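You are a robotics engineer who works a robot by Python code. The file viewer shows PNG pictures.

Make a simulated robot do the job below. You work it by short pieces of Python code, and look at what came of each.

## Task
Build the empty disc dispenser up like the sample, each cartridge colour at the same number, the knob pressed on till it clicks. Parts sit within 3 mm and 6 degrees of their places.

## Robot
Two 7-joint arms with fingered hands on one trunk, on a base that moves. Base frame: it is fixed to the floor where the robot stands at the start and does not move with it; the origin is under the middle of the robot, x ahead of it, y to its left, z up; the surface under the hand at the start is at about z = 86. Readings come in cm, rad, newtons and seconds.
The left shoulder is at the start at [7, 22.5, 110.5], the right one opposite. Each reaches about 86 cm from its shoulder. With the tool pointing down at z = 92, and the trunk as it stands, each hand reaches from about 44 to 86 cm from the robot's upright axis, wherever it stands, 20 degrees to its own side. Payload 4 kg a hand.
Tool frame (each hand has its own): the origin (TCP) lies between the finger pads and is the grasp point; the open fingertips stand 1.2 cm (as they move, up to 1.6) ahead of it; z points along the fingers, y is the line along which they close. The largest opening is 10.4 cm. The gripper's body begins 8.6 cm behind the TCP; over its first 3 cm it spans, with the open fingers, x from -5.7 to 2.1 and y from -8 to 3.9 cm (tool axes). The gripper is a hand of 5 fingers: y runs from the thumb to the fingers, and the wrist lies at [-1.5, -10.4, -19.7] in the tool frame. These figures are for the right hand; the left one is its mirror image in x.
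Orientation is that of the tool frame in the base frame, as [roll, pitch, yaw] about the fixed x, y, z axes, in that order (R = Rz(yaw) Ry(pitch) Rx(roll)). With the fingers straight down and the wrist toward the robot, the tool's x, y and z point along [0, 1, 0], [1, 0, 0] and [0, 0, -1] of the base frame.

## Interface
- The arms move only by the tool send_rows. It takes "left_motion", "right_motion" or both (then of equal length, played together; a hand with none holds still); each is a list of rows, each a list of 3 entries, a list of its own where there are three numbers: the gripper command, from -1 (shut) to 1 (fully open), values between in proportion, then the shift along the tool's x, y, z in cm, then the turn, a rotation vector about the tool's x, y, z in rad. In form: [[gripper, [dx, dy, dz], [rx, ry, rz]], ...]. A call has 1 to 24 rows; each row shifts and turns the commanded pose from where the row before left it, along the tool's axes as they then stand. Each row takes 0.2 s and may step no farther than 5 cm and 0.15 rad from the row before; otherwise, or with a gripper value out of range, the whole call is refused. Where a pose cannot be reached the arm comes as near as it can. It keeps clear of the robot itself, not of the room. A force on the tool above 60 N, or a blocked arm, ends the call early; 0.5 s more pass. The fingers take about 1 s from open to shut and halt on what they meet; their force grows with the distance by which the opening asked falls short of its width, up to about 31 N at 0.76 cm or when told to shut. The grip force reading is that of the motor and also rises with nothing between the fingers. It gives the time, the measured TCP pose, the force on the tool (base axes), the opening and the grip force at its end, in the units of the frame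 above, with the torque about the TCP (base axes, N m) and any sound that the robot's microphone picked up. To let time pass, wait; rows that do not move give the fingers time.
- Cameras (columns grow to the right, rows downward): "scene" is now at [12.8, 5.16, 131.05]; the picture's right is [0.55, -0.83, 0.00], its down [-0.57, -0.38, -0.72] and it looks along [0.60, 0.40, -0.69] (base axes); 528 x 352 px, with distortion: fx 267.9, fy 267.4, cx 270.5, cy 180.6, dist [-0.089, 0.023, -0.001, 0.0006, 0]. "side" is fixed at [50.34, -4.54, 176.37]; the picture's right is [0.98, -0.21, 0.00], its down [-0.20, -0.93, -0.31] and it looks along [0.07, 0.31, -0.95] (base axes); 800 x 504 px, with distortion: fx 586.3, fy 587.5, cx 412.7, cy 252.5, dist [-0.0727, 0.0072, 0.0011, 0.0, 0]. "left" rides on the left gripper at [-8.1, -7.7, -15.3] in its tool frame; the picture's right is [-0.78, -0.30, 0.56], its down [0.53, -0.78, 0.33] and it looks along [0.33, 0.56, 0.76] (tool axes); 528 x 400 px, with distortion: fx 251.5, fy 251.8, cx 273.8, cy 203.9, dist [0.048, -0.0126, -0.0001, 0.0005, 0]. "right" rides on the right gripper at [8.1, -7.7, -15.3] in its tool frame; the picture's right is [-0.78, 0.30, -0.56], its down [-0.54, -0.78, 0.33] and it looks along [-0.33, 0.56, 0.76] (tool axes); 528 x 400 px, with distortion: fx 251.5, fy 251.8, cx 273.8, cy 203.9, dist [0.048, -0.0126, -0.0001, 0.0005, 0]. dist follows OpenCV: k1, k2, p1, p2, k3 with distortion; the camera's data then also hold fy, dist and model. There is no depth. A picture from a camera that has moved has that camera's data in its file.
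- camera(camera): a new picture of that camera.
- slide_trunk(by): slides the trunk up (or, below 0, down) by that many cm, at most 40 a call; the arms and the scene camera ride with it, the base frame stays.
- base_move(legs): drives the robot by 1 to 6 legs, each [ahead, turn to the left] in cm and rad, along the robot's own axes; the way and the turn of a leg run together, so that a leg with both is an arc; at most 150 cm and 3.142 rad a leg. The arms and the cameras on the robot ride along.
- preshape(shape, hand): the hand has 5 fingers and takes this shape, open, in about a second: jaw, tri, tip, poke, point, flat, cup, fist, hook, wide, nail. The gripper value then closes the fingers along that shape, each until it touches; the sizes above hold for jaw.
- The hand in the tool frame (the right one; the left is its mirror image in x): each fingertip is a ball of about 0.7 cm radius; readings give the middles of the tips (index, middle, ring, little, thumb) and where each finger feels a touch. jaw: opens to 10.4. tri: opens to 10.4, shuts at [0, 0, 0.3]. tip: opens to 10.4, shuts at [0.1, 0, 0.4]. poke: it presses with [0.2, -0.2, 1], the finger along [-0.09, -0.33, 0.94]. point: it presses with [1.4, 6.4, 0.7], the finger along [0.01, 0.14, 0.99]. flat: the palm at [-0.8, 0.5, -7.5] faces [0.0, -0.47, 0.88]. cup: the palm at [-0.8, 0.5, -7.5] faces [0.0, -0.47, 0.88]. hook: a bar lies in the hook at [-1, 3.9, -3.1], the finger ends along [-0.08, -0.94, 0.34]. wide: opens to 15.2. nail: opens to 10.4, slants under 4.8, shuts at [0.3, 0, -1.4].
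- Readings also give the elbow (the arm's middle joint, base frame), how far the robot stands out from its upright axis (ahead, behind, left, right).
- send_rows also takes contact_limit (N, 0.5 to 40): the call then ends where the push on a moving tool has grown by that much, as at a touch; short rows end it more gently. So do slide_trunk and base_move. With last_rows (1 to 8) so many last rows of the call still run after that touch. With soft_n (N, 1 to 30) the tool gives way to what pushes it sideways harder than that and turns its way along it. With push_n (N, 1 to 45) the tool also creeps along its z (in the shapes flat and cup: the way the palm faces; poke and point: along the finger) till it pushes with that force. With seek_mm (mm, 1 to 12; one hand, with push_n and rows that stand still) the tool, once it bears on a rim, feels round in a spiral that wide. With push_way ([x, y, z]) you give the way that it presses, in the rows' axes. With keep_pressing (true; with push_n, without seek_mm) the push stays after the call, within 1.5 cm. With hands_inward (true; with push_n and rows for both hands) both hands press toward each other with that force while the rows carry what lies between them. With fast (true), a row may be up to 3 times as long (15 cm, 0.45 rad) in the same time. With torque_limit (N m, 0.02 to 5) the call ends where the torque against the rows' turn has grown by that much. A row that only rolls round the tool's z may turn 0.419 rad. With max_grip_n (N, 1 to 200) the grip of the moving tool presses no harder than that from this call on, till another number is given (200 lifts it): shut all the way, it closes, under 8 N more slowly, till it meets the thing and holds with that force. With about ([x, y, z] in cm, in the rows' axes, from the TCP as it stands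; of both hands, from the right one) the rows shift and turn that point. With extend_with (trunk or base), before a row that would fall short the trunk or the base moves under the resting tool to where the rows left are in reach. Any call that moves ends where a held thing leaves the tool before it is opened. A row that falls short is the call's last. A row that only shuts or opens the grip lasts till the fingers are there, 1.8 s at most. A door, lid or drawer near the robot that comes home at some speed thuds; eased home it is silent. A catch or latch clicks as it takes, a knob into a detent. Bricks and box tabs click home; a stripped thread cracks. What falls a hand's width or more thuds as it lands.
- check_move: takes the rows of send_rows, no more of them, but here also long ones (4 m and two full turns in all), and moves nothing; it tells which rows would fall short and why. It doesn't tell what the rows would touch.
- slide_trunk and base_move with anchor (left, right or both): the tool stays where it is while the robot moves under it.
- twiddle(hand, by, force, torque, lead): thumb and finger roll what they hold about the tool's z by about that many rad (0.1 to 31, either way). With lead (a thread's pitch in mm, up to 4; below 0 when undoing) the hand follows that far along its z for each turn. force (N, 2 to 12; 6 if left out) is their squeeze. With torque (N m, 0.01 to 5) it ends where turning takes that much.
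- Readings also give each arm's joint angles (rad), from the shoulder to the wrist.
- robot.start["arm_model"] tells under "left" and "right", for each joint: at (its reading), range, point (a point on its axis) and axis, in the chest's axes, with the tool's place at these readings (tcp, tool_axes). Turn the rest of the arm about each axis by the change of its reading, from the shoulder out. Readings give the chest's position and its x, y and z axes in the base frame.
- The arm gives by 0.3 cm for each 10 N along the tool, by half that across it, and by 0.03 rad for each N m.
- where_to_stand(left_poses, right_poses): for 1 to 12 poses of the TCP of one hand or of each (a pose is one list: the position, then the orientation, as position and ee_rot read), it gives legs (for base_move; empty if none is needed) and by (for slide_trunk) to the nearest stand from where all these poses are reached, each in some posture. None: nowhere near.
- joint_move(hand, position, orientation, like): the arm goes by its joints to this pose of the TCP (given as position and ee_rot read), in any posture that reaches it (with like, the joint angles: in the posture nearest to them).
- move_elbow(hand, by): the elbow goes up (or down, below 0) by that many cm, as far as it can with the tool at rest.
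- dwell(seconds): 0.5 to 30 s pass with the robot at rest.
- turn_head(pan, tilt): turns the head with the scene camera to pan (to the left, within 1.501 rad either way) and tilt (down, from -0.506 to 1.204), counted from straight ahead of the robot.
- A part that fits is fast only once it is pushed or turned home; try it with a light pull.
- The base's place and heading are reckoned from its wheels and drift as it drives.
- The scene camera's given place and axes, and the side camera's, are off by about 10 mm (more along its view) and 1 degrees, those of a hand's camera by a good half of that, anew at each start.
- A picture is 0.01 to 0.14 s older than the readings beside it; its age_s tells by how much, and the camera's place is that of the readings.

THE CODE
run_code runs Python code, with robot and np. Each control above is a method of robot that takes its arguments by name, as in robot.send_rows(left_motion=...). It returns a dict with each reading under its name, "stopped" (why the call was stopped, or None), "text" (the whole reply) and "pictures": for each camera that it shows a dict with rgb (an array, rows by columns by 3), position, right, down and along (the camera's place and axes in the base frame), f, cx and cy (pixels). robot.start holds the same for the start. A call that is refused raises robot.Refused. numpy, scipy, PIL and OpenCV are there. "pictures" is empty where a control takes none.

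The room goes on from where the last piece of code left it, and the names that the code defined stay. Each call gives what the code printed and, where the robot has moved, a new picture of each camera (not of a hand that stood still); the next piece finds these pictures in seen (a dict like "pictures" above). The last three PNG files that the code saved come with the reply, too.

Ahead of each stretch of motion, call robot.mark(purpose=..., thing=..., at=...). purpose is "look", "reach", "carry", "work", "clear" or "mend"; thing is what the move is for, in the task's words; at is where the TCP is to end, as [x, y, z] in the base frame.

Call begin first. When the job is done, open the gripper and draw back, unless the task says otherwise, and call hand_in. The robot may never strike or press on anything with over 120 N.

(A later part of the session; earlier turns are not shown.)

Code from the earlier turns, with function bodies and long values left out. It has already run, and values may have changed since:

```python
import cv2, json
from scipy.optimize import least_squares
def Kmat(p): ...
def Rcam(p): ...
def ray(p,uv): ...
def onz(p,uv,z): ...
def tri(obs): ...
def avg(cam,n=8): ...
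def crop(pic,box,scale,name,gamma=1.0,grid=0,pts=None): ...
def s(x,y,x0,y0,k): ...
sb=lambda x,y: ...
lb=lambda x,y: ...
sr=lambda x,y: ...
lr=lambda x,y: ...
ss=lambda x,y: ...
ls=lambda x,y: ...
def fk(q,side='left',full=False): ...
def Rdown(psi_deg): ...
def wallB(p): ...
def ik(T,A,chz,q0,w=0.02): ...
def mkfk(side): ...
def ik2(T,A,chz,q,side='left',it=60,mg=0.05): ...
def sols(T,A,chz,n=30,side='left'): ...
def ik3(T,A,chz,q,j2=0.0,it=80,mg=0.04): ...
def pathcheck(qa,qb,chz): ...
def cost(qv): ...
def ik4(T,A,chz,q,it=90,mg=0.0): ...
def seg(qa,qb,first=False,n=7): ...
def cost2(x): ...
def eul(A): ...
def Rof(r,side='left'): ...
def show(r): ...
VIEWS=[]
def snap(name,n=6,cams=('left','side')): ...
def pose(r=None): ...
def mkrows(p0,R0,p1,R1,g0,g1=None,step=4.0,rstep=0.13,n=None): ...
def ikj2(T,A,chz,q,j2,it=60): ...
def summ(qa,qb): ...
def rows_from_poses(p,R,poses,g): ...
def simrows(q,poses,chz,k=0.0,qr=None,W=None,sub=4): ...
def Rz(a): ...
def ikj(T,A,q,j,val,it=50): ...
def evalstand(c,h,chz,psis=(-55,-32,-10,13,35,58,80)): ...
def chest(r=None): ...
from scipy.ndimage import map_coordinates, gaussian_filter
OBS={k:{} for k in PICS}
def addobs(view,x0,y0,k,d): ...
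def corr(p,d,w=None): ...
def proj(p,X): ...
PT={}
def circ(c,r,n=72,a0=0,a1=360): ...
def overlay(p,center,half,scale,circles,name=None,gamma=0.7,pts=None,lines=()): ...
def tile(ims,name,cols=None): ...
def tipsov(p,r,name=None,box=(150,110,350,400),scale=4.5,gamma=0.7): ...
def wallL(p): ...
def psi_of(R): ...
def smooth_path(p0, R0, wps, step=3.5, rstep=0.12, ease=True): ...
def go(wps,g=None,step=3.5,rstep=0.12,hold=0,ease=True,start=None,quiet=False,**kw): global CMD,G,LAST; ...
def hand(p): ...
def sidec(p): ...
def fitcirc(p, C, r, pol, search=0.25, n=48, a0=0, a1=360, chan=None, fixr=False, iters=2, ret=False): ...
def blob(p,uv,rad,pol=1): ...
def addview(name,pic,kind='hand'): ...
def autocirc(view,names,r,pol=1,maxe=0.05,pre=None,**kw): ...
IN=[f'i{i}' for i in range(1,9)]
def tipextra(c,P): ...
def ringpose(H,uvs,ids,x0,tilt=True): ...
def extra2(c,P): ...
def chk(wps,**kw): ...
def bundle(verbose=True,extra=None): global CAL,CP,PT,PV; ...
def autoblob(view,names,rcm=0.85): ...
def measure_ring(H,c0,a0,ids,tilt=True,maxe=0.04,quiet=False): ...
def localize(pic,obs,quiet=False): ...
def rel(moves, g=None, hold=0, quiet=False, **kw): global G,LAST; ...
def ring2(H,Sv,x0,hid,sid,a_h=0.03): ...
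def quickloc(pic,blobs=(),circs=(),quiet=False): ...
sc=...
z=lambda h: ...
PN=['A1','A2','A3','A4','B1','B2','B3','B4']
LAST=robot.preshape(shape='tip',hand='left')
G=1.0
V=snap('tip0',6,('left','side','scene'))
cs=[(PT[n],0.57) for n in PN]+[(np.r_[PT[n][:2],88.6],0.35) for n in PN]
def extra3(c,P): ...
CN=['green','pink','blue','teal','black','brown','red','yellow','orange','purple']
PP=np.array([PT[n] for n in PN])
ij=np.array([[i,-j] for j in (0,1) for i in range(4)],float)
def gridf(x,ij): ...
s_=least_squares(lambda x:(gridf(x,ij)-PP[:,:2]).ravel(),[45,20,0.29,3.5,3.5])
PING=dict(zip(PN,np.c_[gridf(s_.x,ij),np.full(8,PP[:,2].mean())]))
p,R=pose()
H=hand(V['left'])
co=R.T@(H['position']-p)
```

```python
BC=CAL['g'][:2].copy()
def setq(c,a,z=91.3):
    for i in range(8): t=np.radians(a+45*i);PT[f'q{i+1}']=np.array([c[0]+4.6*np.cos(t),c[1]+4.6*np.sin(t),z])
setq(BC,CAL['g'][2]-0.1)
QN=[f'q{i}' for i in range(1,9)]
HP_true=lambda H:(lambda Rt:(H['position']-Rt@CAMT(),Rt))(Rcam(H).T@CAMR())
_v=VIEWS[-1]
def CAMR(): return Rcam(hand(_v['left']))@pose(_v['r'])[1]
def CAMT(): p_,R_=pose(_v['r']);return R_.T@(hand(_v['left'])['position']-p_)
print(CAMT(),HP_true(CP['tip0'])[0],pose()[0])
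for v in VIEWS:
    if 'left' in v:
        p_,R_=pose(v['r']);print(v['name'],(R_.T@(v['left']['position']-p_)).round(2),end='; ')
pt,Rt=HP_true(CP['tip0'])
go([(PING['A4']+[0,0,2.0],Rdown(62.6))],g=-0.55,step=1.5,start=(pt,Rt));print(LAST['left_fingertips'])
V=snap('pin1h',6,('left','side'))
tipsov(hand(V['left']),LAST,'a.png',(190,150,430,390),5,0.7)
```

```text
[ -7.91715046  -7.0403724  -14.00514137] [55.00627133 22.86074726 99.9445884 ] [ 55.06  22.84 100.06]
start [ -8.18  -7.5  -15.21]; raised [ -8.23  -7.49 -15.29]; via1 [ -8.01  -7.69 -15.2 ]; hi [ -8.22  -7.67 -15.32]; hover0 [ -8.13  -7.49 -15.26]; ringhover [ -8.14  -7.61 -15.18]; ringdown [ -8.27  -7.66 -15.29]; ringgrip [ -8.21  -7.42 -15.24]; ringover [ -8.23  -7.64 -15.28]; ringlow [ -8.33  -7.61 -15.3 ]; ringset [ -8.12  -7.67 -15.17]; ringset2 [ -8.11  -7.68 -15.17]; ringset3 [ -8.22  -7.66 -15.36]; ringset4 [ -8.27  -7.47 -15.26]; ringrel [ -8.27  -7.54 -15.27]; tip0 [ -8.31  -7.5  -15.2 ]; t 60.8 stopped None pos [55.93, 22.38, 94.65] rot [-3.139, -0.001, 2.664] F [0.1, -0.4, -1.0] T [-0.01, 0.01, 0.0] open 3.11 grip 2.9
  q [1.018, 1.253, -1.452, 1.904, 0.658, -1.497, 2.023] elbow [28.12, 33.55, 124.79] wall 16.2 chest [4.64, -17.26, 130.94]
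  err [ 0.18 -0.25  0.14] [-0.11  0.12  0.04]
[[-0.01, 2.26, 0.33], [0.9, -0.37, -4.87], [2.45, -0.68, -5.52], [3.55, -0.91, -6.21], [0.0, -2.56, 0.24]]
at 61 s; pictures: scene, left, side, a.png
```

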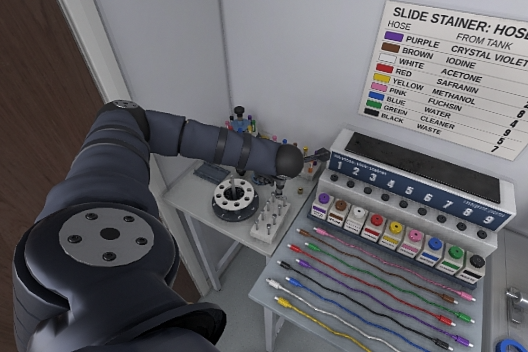

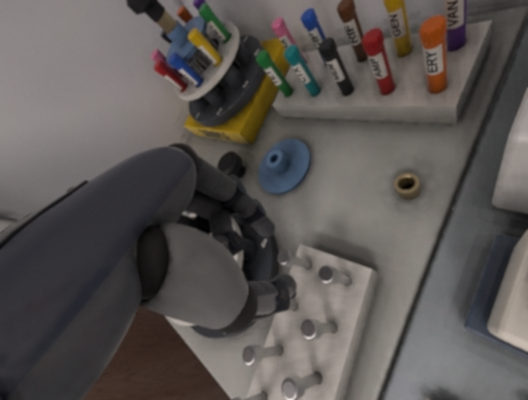

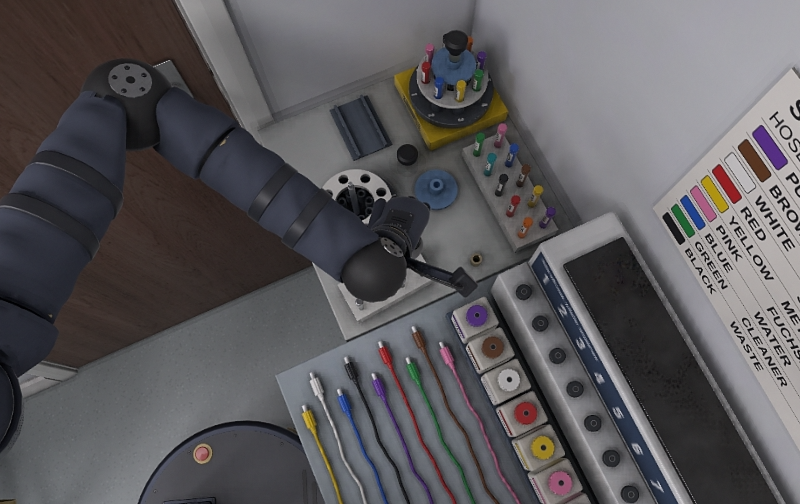

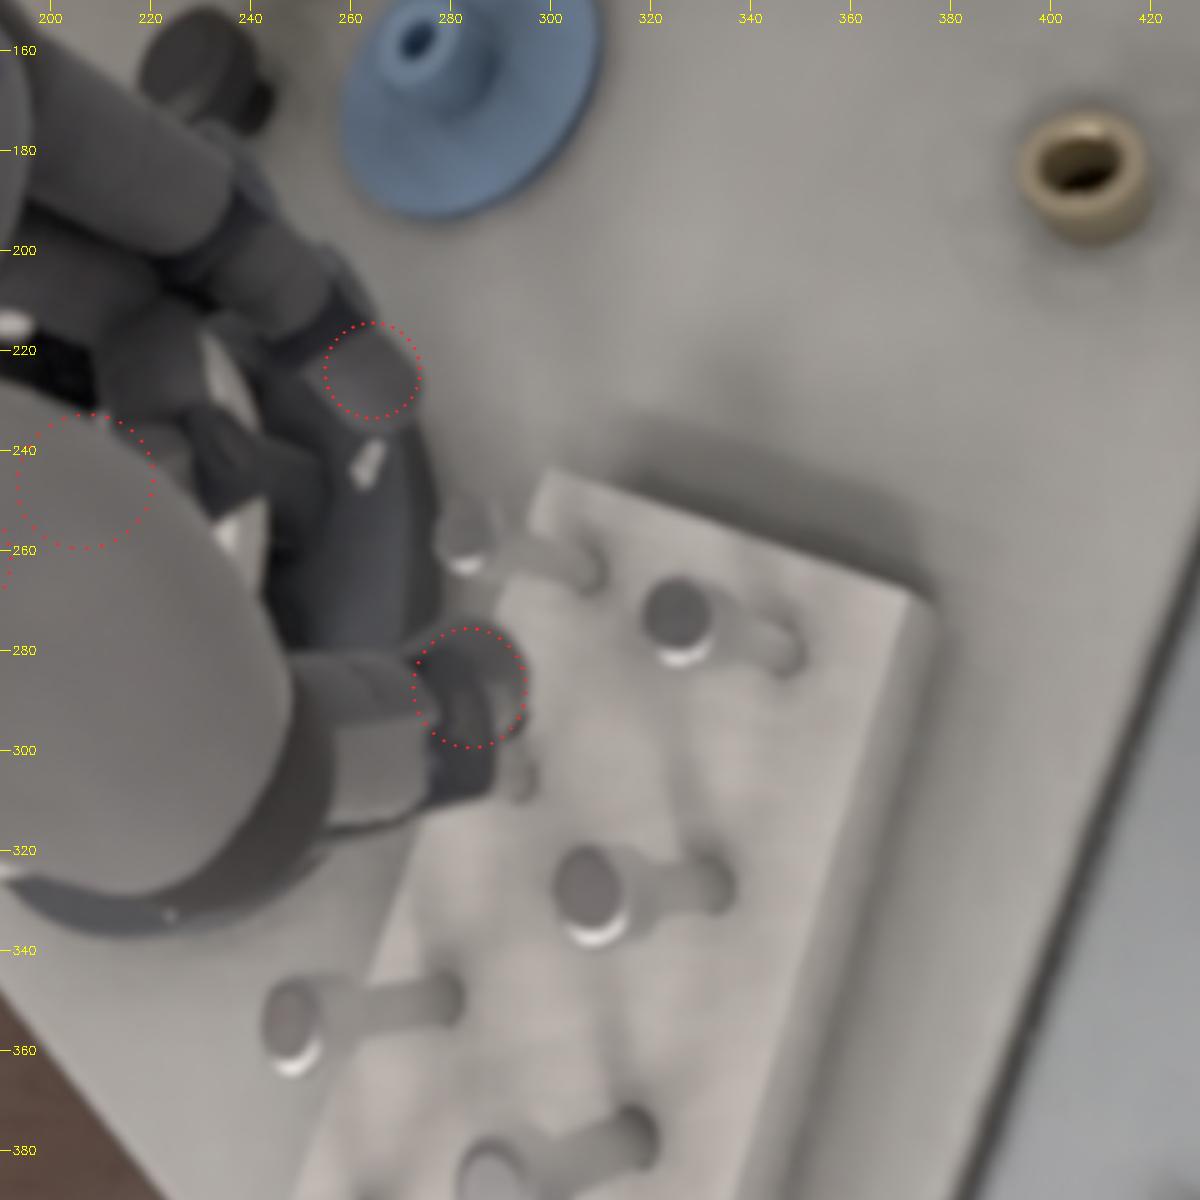

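```python
CT=np.array([-7.76,-7.08,-14.03]);CR=np.mean([Rcam(hand(v['left']))@pose(v['r'])[1] for v in VIEWS if 'left' in v],0);U_,_,Vt_=np.linalg.svd(CR);CR=U_@Vt_
def truepose(H):
    Rt=Rcam(H).T@CR;return H['position']-Rt@CT,Rt
def edgefind(p,g,X,N,pol,rngpx=3.0):
    uv=proj(p,X);nv=proj(p,X+0.05*N)-uv;tv=proj(p,X+0.05*np.cross(N,[0,0,1.]))-uv
    tv/=np.linalg.norm(tv,axis=1)[:,None]+1e-9;n=np.c_[tv[:,1],-tv[:,0]];n*=np.sign((n*nv).sum(1))[:,None]
    s=np.arange(-rngpx-0.5,rngpx+0.51,0.25);P=uv[:,None,:]+s[None,:,None]*n[:,None,:]
    I=map_coordinates(g,[P[...,1],P[...,0]],order=3,mode='nearest',prefilter=False)
    D=np.gradient(I,axis=1)*4*np.reshape(pol,(-1,1));k=np.clip(D.argmax(1),1,len(s)-2);i=np.arange(len(X))
    a,b,c=D[i,k-1],D[i,k],D[i,k+1];off=s[k]+0.25*np.clip((a-c)/(2*(a-2*b+c)-1e-9),-1,1)
    ok=(k>1)&(k<len(s)-2)&(b>2.0)
    return uv+off[:,None]*n,n,ok,b
from scipy.ndimage import spline_filter
def gray(p): return spline_filter(p['rgb'].astype(float).mean(2),3)
HM=np.zeros((400,528),np.uint8)
cv2.fillPoly(HM,[np.array([(0,215),(120,140),(200,138),(250,170),(283,215),(290,250),(302,275),(302,315),(250,335),(215,345),(140,320),(105,400),(0,400)])],1)
def visible(p,X,mask=HM):
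    Xc=(X-p['position'])@Rcam(p).T;ok=(Xc[:,2]>3)&(np.hypot(Xc[:,0],Xc[:,1])<1.45*Xc[:,2]);uv=proj(p,X);h,w=p['rgb'].shape[:2]
    ok&=(uv[:,0]>5)&(uv[:,0]<w-6)&(uv[:,1]>5)&(uv[:,1]<h-6)
    if mask is not None and w==528 and h==400: ok&=mask[np.clip(uv[:,1],0,399).astype(int),np.clip(uv[:,0],0,527).astype(int)]==0
    return ok
def rect(x,n=14):
    c,a,hx,hy=np.r_[x[0],x[1],x[5]],x[2],x[3],x[4];u=np.array([np.cos(a),np.sin(a),0]);v=np.array([-u[1],u[0],0]);X=[];N=[]
    for d,e,hd,he,m in ((u,v,hx,hy,n),(-u,v,hx,hy,n),(v,u,hy,hx,2*n),(-v,u,hy,hx,2*n)):
        for t in np.linspace(-0.93,0.93,m):X.append(c+d*hd+e*he*t);N.append(d)
    return np.array(X),np.array(N)
cc=[tri([(CP['side'],sb(*a_)),(CP['hover0'],s(*b_,190,140,5))])[0] for a_,b_ in (((258,995),(917,1270)),((418,1284),(1187,1219)),((1040,940),(920,647)),((873,665),(733,718)))];print(np.round(cc,2))
x0=np.r_[np.mean(cc,0)[:2],0.3,np.linalg.norm(cc[2]-cc[1])/2,np.linalg.norm(cc[1]-cc[0])/2,np.mean(cc,0)[2]]
def fitrect(x0,views):
    for it in range(3):
        X,N=rect(x0);ms=[]
        for v in views:
            p=CP[v];vis=visible(p,X,HM if v in('tip0',) else None);e,n,ok,b=edgefind(p,gray(p),X,N,-np.ones(len(X)),2.5);ms.append((p,vis&ok,e,n))
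        f=lambda x:np.concatenate([((proj(p,rect(x)[0])-e)*n).sum(1)[m] for p,m,e,n in ms])
        s_=least_squares(f,x0,loss='cauchy',f_scale=0.3);x0=s_.x
    print(x0.round(3),np.median(np.abs(s_.fun)).round(2),len(s_.fun));return x0
RACK=fitrect(x0,['side','hover0','hi','tip0','ringover','ringlow','start'])
def circprim(c,r,n,a0=0,a1=360):
    X=circ(c,r,n,a0,a1);return X,(X-c)/r
def model(ring=True,plate=True,bush=True,rack=True,skipq=()):
    Xs=[];Ns=[];Ps=[]
    def add(XN,pol):Xs.append(XN[0]);Ns.append(XN[1]);Ps.append(np.full(len(XN[0]),pol))
    if rack:add(rect(RACK),-1)
    if plate:add(circprim(PT['plate'],0.51,16),1)
    if bush:add(circprim(PT['bush'],0.53,16),1)
    if ring:
        for n in QN:
            if n not in skipq:add(circprim(PT[n],0.78,14),1)
    for XN,pol in EXTRA_EDGES:add(XN,pol)
    return np.concatenate(Xs),np.concatenate(Ns),np.concatenate(Ps)
EXTRA_EDGES=[]
def eloc(pic,blobs=('n1','n2','n3','n4','n5','s_n1','s_n2','s_n3'),quiet=False,mask=HM,**kw):
    X,N,Pl=model(**kw);g=gray(pic);d=np.zeros(6)
    for it,rg in enumerate((4,2.5,1.5)):
        H=corr(pic,CAL['hand']+d);vis=visible(H,X,mask);e,n,ok,b=edgefind(H,g,X[vis],N[vis],Pl[vis],rg);Xv=X[vis][ok];e=e[ok];n=n[ok];w=np.clip(b[ok]/6,0.3,1)
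        bo={}
        for nm in blobs:
            if visible(H,PT[nm][None],mask)[0]:
                uv=proj(H,PT[nm])[0];bb=blob(H,uv,0.85*251/((PT[nm]-H['position'])@H['along']))
                if bb is not None and np.linalg.norm(bb-uv)<rg+0.5:bo[nm]=bb
        BX=np.array([PT[k] for k in bo]).reshape(-1,3);BU=np.array(list(bo.values())).reshape(-1,2);sc_=(1.0,0.5,0.35)[it]
        def f(d_):
            Hc=corr(pic,CAL['hand']+d_);r1=((proj(Hc,Xv)-e)*n).sum(1)*w;r2=(proj(Hc,BX)-BU).ravel() if len(BX) else np.zeros(0)
            rob=lambda r:np.sign(r)*np.sqrt(np.log1p((r/sc_)**2))*sc_
            return np.r_[rob(r1)/0.6,rob(r2)/0.3,d_[:3]/0.08,d_[3:]/0.002]
        s_=least_squares(f,d,x_scale=[.1,.1,.1,.003,.003,.003]);d=s_.x
    H=corr(pic,CAL['hand']+d);r1=((proj(H,Xv)-e)*n).sum(1);H['inl']=Xv[np.abs(r1)<0.6]
    if not quiet:print('eloc d',d.round(3),'edges',int((np.abs(r1)<0.6).sum()),'/',int(vis.sum()),'blobs',{k:round(float(np.linalg.norm(proj(H,PT[k])[0]-bo[k])),1) for k in bo})
    return H
H=eloc(V['left']);pt,Rt=truepose(H);print('true',pt.round(2),psi_of(Rt).round(2),'reading',pose()[0],'pin in tool',(Rt.T@(PING['A4']-pt)).round(2))
overlay(H,(330,270),125,4.8,[(PING[n],0.55) for n in PN],'a.png',pts=H['inl'])
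```

```text
[[43.6  20.33 88.7 ]
 [45.58 14.08 88.64]
 [58.67 18.16 88.66]
 [57.13 25.57 84.83]]
[51.138 19.344  0.305  6.928  3.305 88.437] 0.22 393
eloc d [-0.014 -0.039 -0.038  0.001 -0.    -0.001] edges 69 / 77 blobs {'s_n2': 0.4, 's_n3': 0.1}
true [55.83 22.42 94.52] 62.59 reading [55.93 22.38 94.65] pin in tool [0.18 0.16 2.01]
at 61 s; pictures: a.png
```

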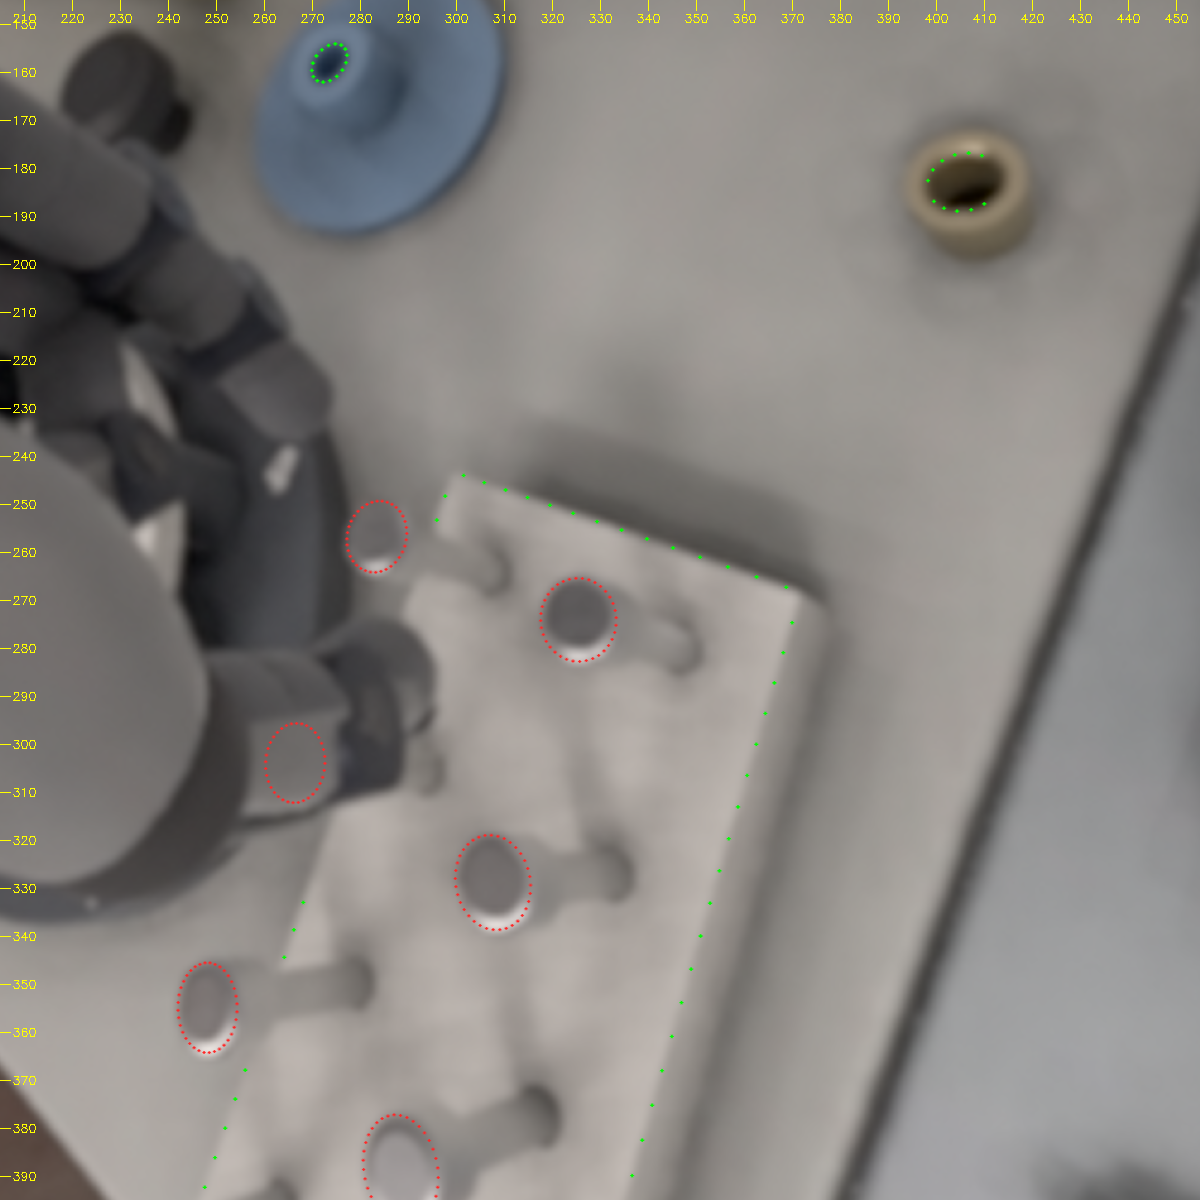

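```python
def trows(moves,gs):
    return [[float(g_),[float(a) for a in m],[0,0,0]] for m,g_ in zip(moves,gs)]
def send(rows,quiet=False,**kw):
    global LAST,G
    LAST=robot.send_rows(left_motion=rows,**kw);G=rows[-1][0]
    if not quiet:show(LAST)
    return LAST
def tips(): print('  tips',LAST['left_fingertips'][0],LAST['left_fingertips'][4],'touch',LAST.get('left_touch'),'meanF',LAST.get('left_mean force'))
d=Rt.T@(PING['A4']-pt)+[0,0,0.08]
send(trows([[d[0],d[1],0.9],[0,0,d[2]-1.2],[0,0,0.3],[0,0,0]],[-0.58,-0.6,-0.6,-0.6]));tips()
send([[-1,[0,0,0],[0,0,0]]],max_grip_n=6);tips()
V=snap('pin1g',4,('left',))
H=eloc(V['left']);pt,Rt=truepose(H);print('pin in tool',(Rt.T@(PING['A4']-pt)).round(2))
overlay(H,(285,260),55,10,[(PING[n],0.55) for n in PN],'a.png')
```

```text
t 62.1 stopped None pos [55.83, 22.92, 92.34] rot [-3.139, -0.001, 2.664] F [0.0, 0.4, 0.3] T [-0.03, 0.0, 0.01] open 1.93 grip 0.1
  q [0.979, 1.236, -1.466, 1.862, 0.628, -1.452, 2.042] elbow [28.23, 33.3, 124.04] wall 16.4 chest [4.65, -17.24, 130.94]
  tips [-0.05, 1.72, 0.42] [-0.07, -1.95, 0.24] touch None meanF None
t 63.5 stopped None pos [55.82, 22.9, 92.36] rot [-3.139, -0.001, 2.664] F [-0.8, 0.0, -0.5] T [0.01, 0.01, 0.0] open 0.64 grip 5.7
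  q [0.979, 1.236, -1.466, 1.864, 0.628, -1.452, 2.042] elbow [28.23, 33.3, 124.04] wall 16.4 chest [4.64, -17.25, 130.94]
  tips [-0.2, 1.0, 0.51] [-0.02, -1.16, 0.32] touch [[-0.16, 0.57, 0.43], None, None, None, [-0.08, -0.73, 0.28]] meanF [0.15, 0.04, 0.15]
eloc d [ 0.002 -0.001 -0.005  0.     0.001  0.   ] edges 61 / 71 blobs {'s_n2': 0.3, 's_n3': 0.1}
pin in tool [-0.06 -0.18 -0.13]
at 64 s; pictures: scene, left, side, a.png
```

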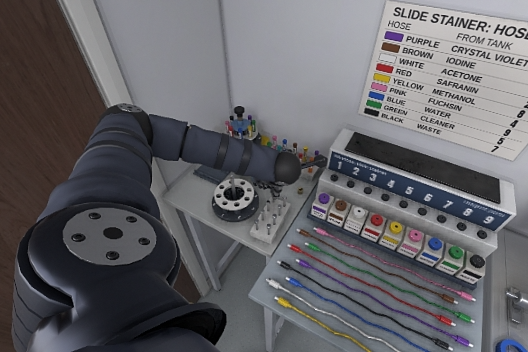

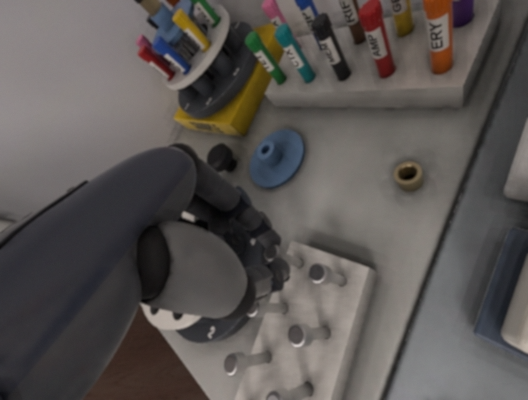

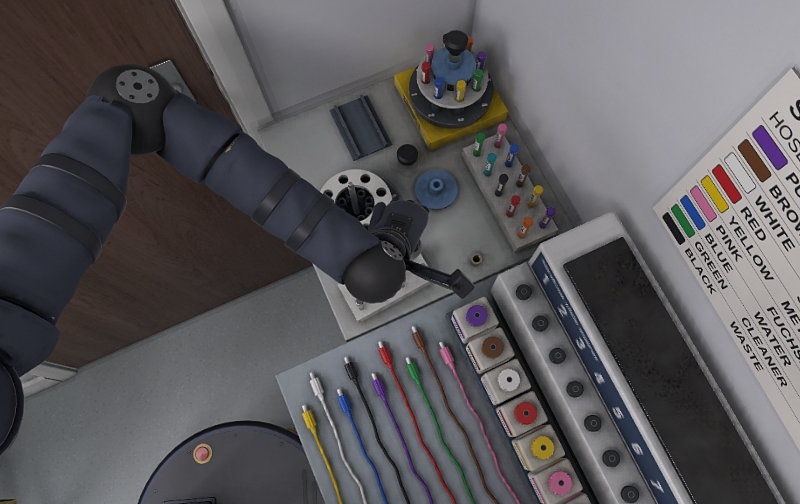

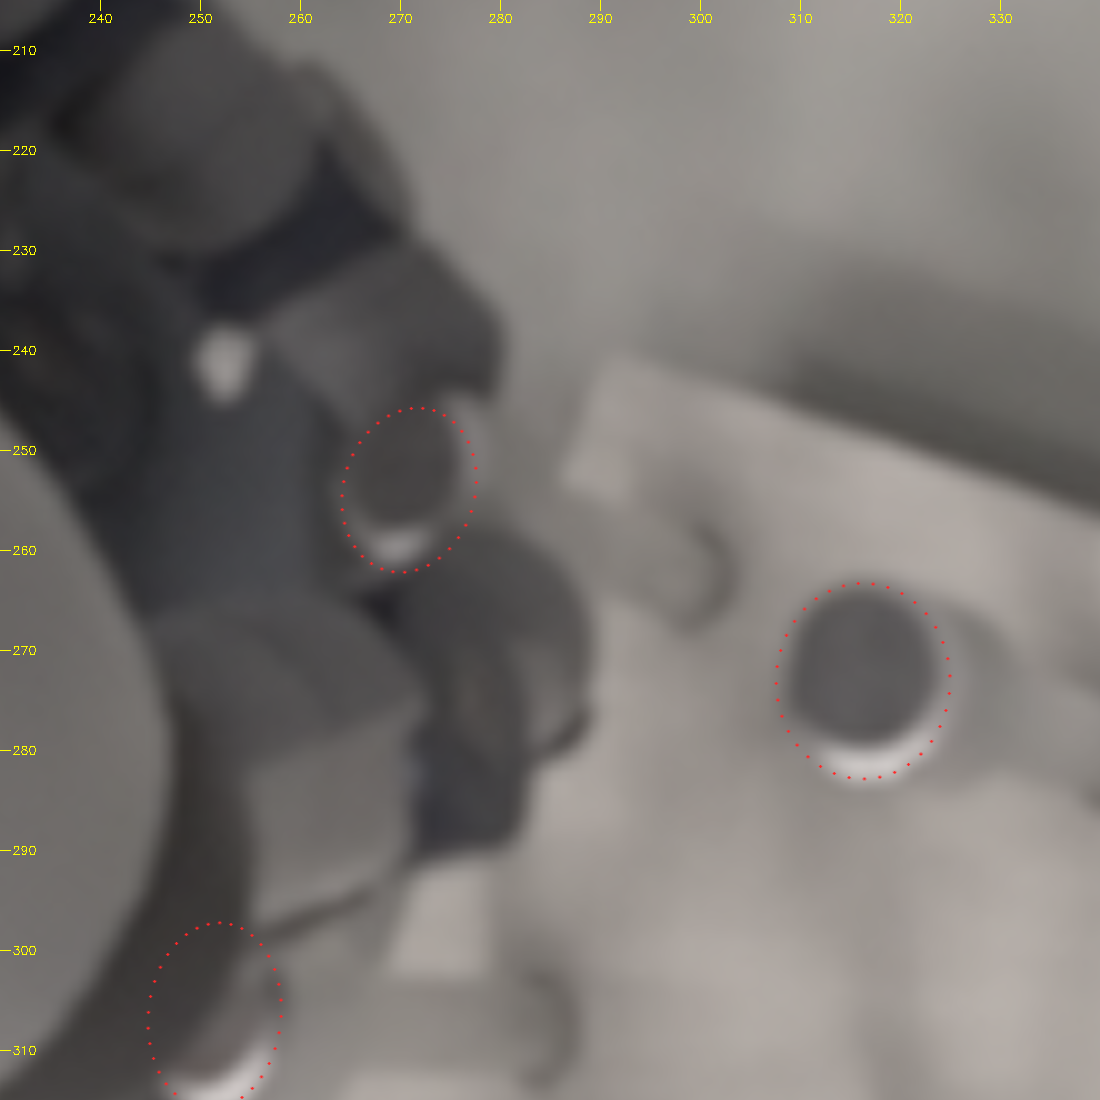

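```python
def sock(k,inner=True):
    a=np.radians(CAL['g'][2]+45*(k-1));return np.r_[BC+(2.39 if inner else 4.6)*np.array([np.cos(a),np.sin(a)]),0]
Rp=Rdown(62.6);S8=sock(8)-Rp@[-0.1,-0.08,0]
robot.mark(purpose='carry',thing='pin into inner socket 8',at=[S8[0],S8[1],95])
wps=[(pt+[0,0,1],Rt),(pt+[0,0,3],Rt),(pt+[-0.6,0.5,6.3],Rp),(np.array([50,27,100.6]),Rp),(np.array([46.0,30.4,100.6]),Rp),(S8+[0,0,100.3],Rp),(S8+[0,0,98.0],Rp)]
go(wps,step=3,start=(pt,Rt));tips()
V=snap('pin1s',6,('left','side'))
H=eloc(V['left']);pt,Rt=truepose(H);print('true',pt.round(2),'socket in tool',(Rt.T@(sock(8)+[0,0,90]-pt)).round(2))
im1=overlay(H,(300,265),60,8,[(PT[n],0.38) for n in IN],None,0.55,pts=H['inl'])
im2=overlay(sidec(V['side']),(345,195),40,12,[(PT[n],0.38) for n in IN],None,0.55)
tile([im1,im2],'a.png')
```

```text
t 66.5 stopped None pos [46.76, 33.53, 98.06] rot [-3.139, -0.001, 2.664] F [0.0, -0.2, -0.7] T [0.03, 0.0, 0.02] open 0.84 grip 6.3
  q [0.927, 1.705, -1.443, 2.075, 0.689, -1.218, 1.922] elbow [16.01, 37.28, 132.74] wall 9.8 chest [4.68, -17.24, 130.94]
  err [0.12 0.03 0.06] [-0.11  0.12  0.04]
  tips [-0.12, 0.92, 0.39] [-0.17, -1.26, 0.32] touch [[-0.06, 0.57, 0.33], None, None, None, [-0.22, -0.62, 0.33]] meanF None
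eloc d [-0.027 -0.048  0.018 -0.001 -0.001 -0.   ] edges 131 / 138 blobs {'n3': 0.3, 's_n1': 0.2, 's_n2': 0.0, 's_n3': 0.1}
true [46.71 33.53 98.14] socket in tool [-0.06 -0.12  8.14]
at 67 s; pictures: scene, left, side, a.png
```

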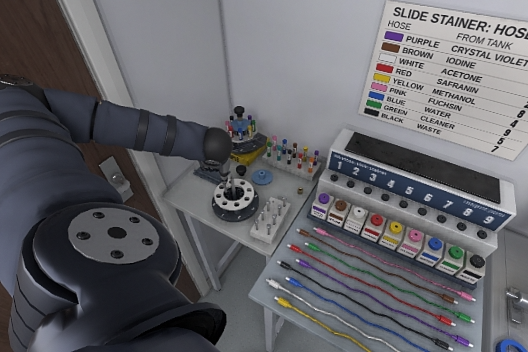

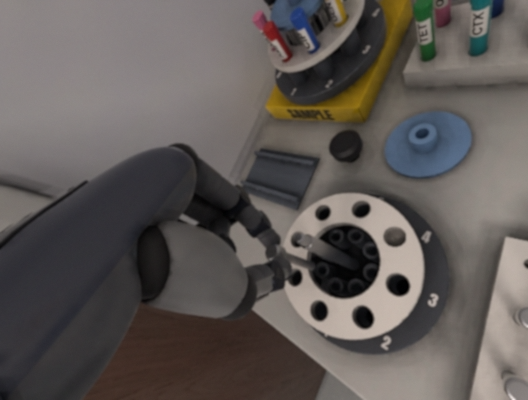

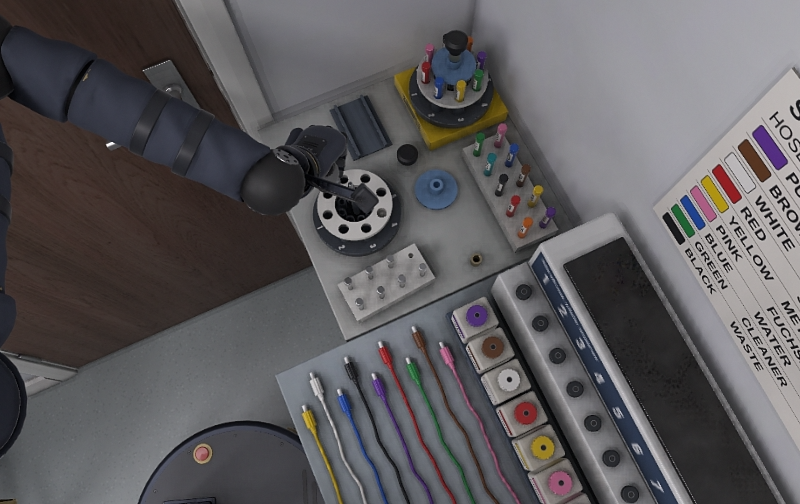

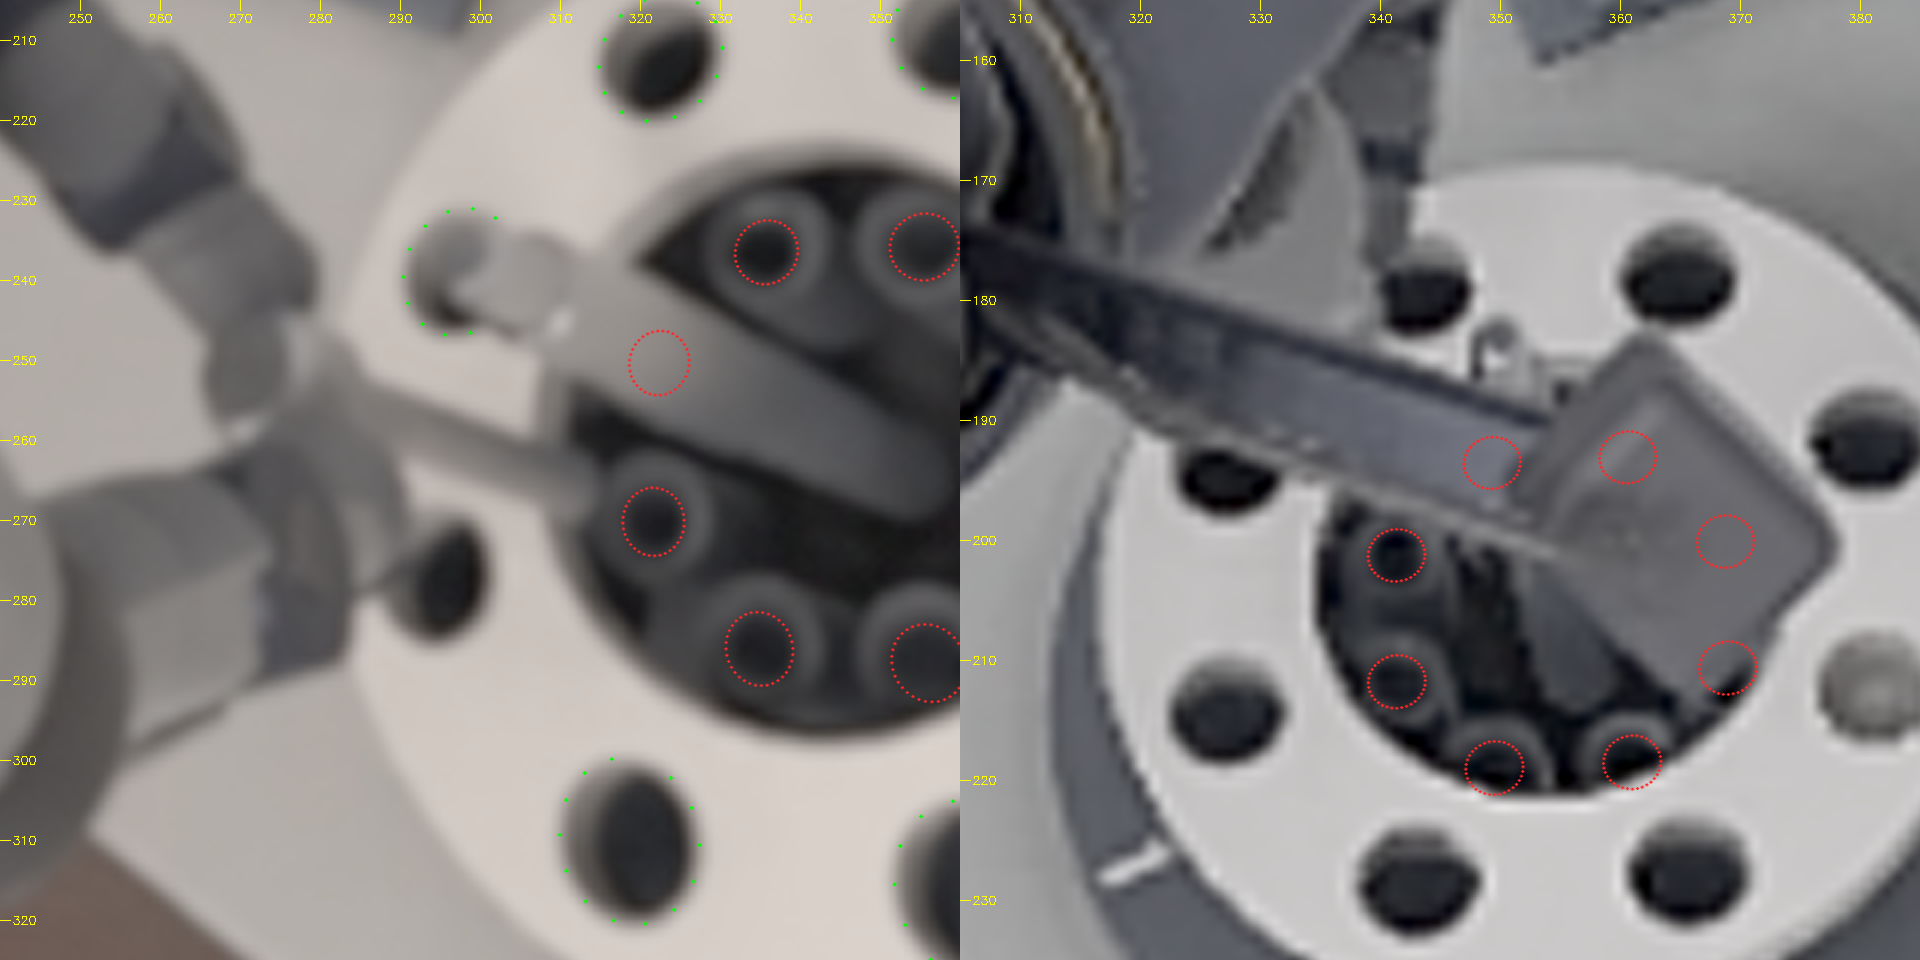

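```python
def toolray(H,uv):
    pt,Rt=truepose(H);return CT,Rt.T@ray(H,uv)[0]
def cyl_lines(p,A,B,r):
    ax=(B-A)/np.linalg.norm(B-A);n=np.cross(ax,A-p['position']);n/=np.linalg.norm(n);return [(A+r*n,B+r*n),(A-r*n,B-r*n)]
o_,d_=toolray(H,(270.5,251.3));print('head',[(o_+d_*(z_-o_[2])/d_[2]).round(2) for z_ in(-0.3,-0.13,0.0)])
o_,d_=toolray(H,(311.7,265.4));print('tip',[(o_+d_*(z_-o_[2])/d_[2]).round(2) for z_ in(5.5,5.9,6.2,6.5)])
hd=pt+Rt@[-0.05,-0.05,-0.13];tp=pt+Rt@(o_+d_*(5.95-o_[2])/d_[2])
overlay(H,(295,260),35,16,[(hd,0.55),(tp,0.33),(PT['i8'],0.38)],'a.png',0.55,lines=cyl_lines(H,hd+(tp-hd)*0.25,tp,0.33))
z=lambda h:np.array([sc[0],sc[1],h])
ip=[np.array([sc[0]+2.39*np.cos(np.radians(sc[2]+45*i)),sc[1]+2.39*np.sin(np.radians(sc[2]+45*i)),0]) for i in (0,1,7)]
overlay(CP['ringdown'],(175,35),45,12,[(z(97.2),3.45),(z(96.7),3.45)]+[(q_+[0,0,95.7],0.55) for q_ in ip],'b.png',0.55)
```

```text
head [array([-0.19, -0.1 , -0.3 ]), array([-0.09, -0.01, -0.13]), array([-0.02,  0.06,  0.  ])]
tip [array([-0.34, -0.22,  5.5 ]), array([-0.19, -0.08,  5.9 ]), array([-0.07,  0.02,  6.2 ]), array([0.04, 0.13, 6.5 ])]
at 67 s; pictures: a.png, b.png
```

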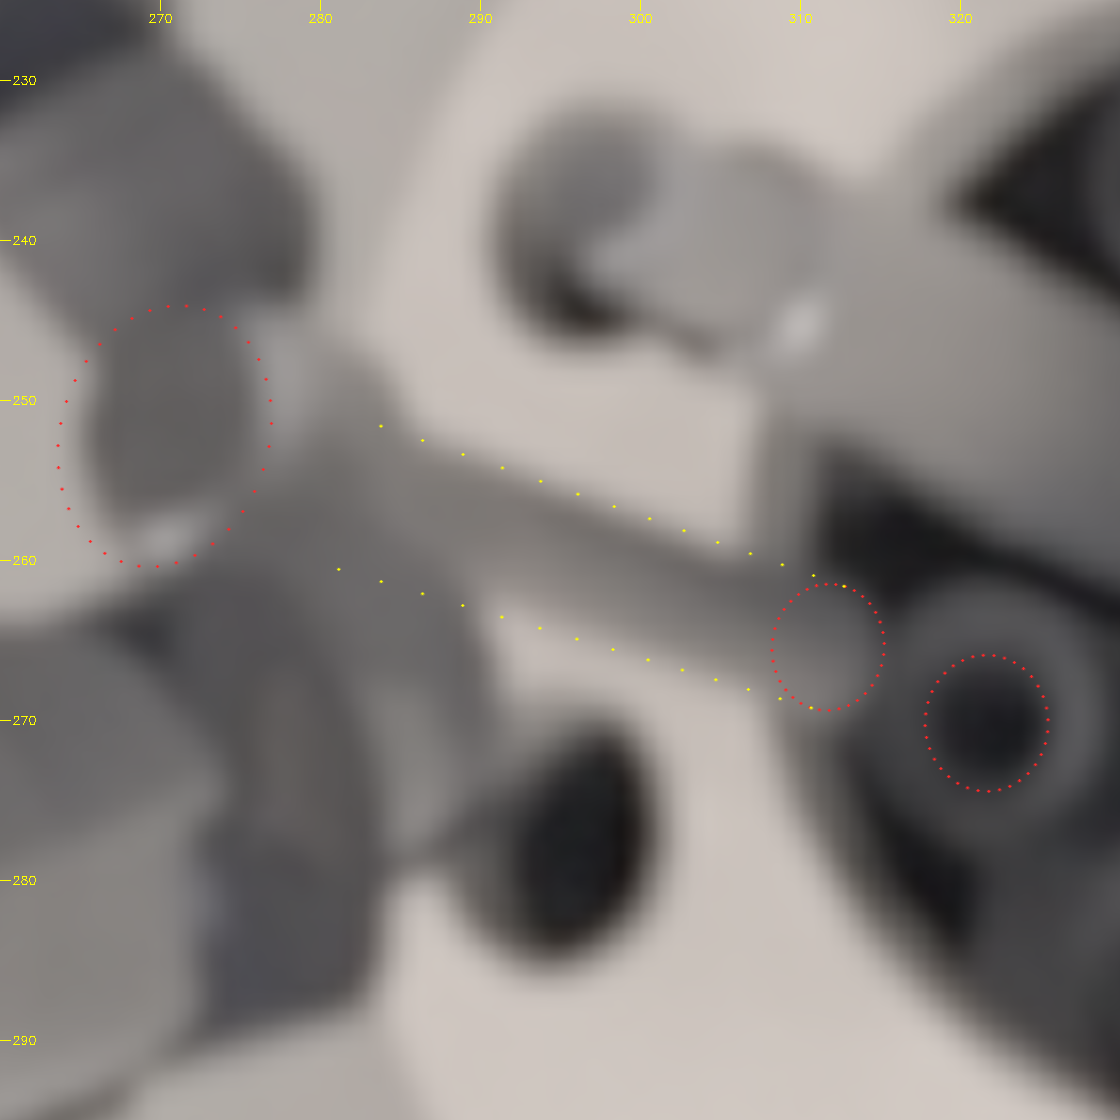

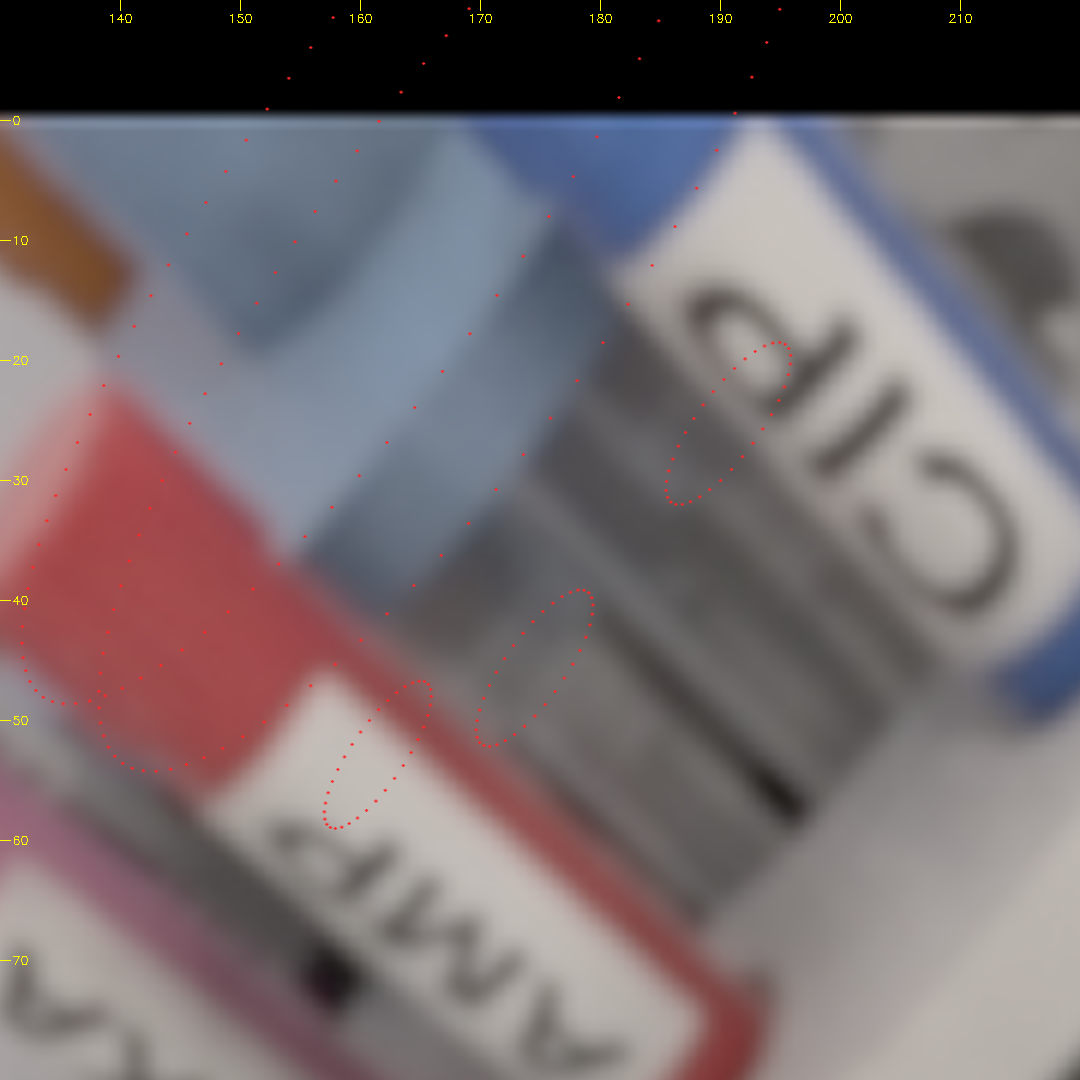

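```python
send(trows([[0.07,-0.09,1.0]]+[[0,0,z_] for z_ in(0.7,0.3,0.25,0.25,0.4,0.6,0.6,0.3,0.2,0.2)],[-1]*11),contact_limit=2);tips()
V=snap('pin1i',4,('left',))
H=eloc(V['left']);pt,Rt=truepose(H);print('true',pt.round(2),'socket in tool',(Rt.T@(sock(8)+[0,0,90]-pt)).round(2))
overlay(H,(295,260),40,14,[(PT[n],0.38) for n in IN],'a.png',0.55)
```

```text
t 69.3 stopped None pos [46.44, 33.43, 93.43] rot [-3.14, 0.001, 2.664] F [0.2, 0.4, 1.0] T [-0.02, -0.03, 0.0] open 0.79 grip 6.0
  q [0.857, 1.628, -1.506, 2.009, 0.588, -1.161, 2.03] elbow [17.92, 37.11, 131.01] wall 10.4 chest [4.63, -17.24, 130.94]
  tips [-0.12, 0.92, 0.39] [-0.07, -1.18, 0.24] touch [[-0.09, 0.67, 0.45], None, None, None, [-0.15, -0.61, 0.27]] meanF None
eloc d [-0.03  -0.03   0.062 -0.001 -0.001  0.001] edges 106 / 107 blobs {'n2': 0.3, 'n3': 0.3, 's_n1': 0.2, 's_n2': 0.1}
true [46.52 33.35 93.49] socket in tool [-0.14  0.11  3.49]
at 69 s; pictures: scene, left, side, a.png
```

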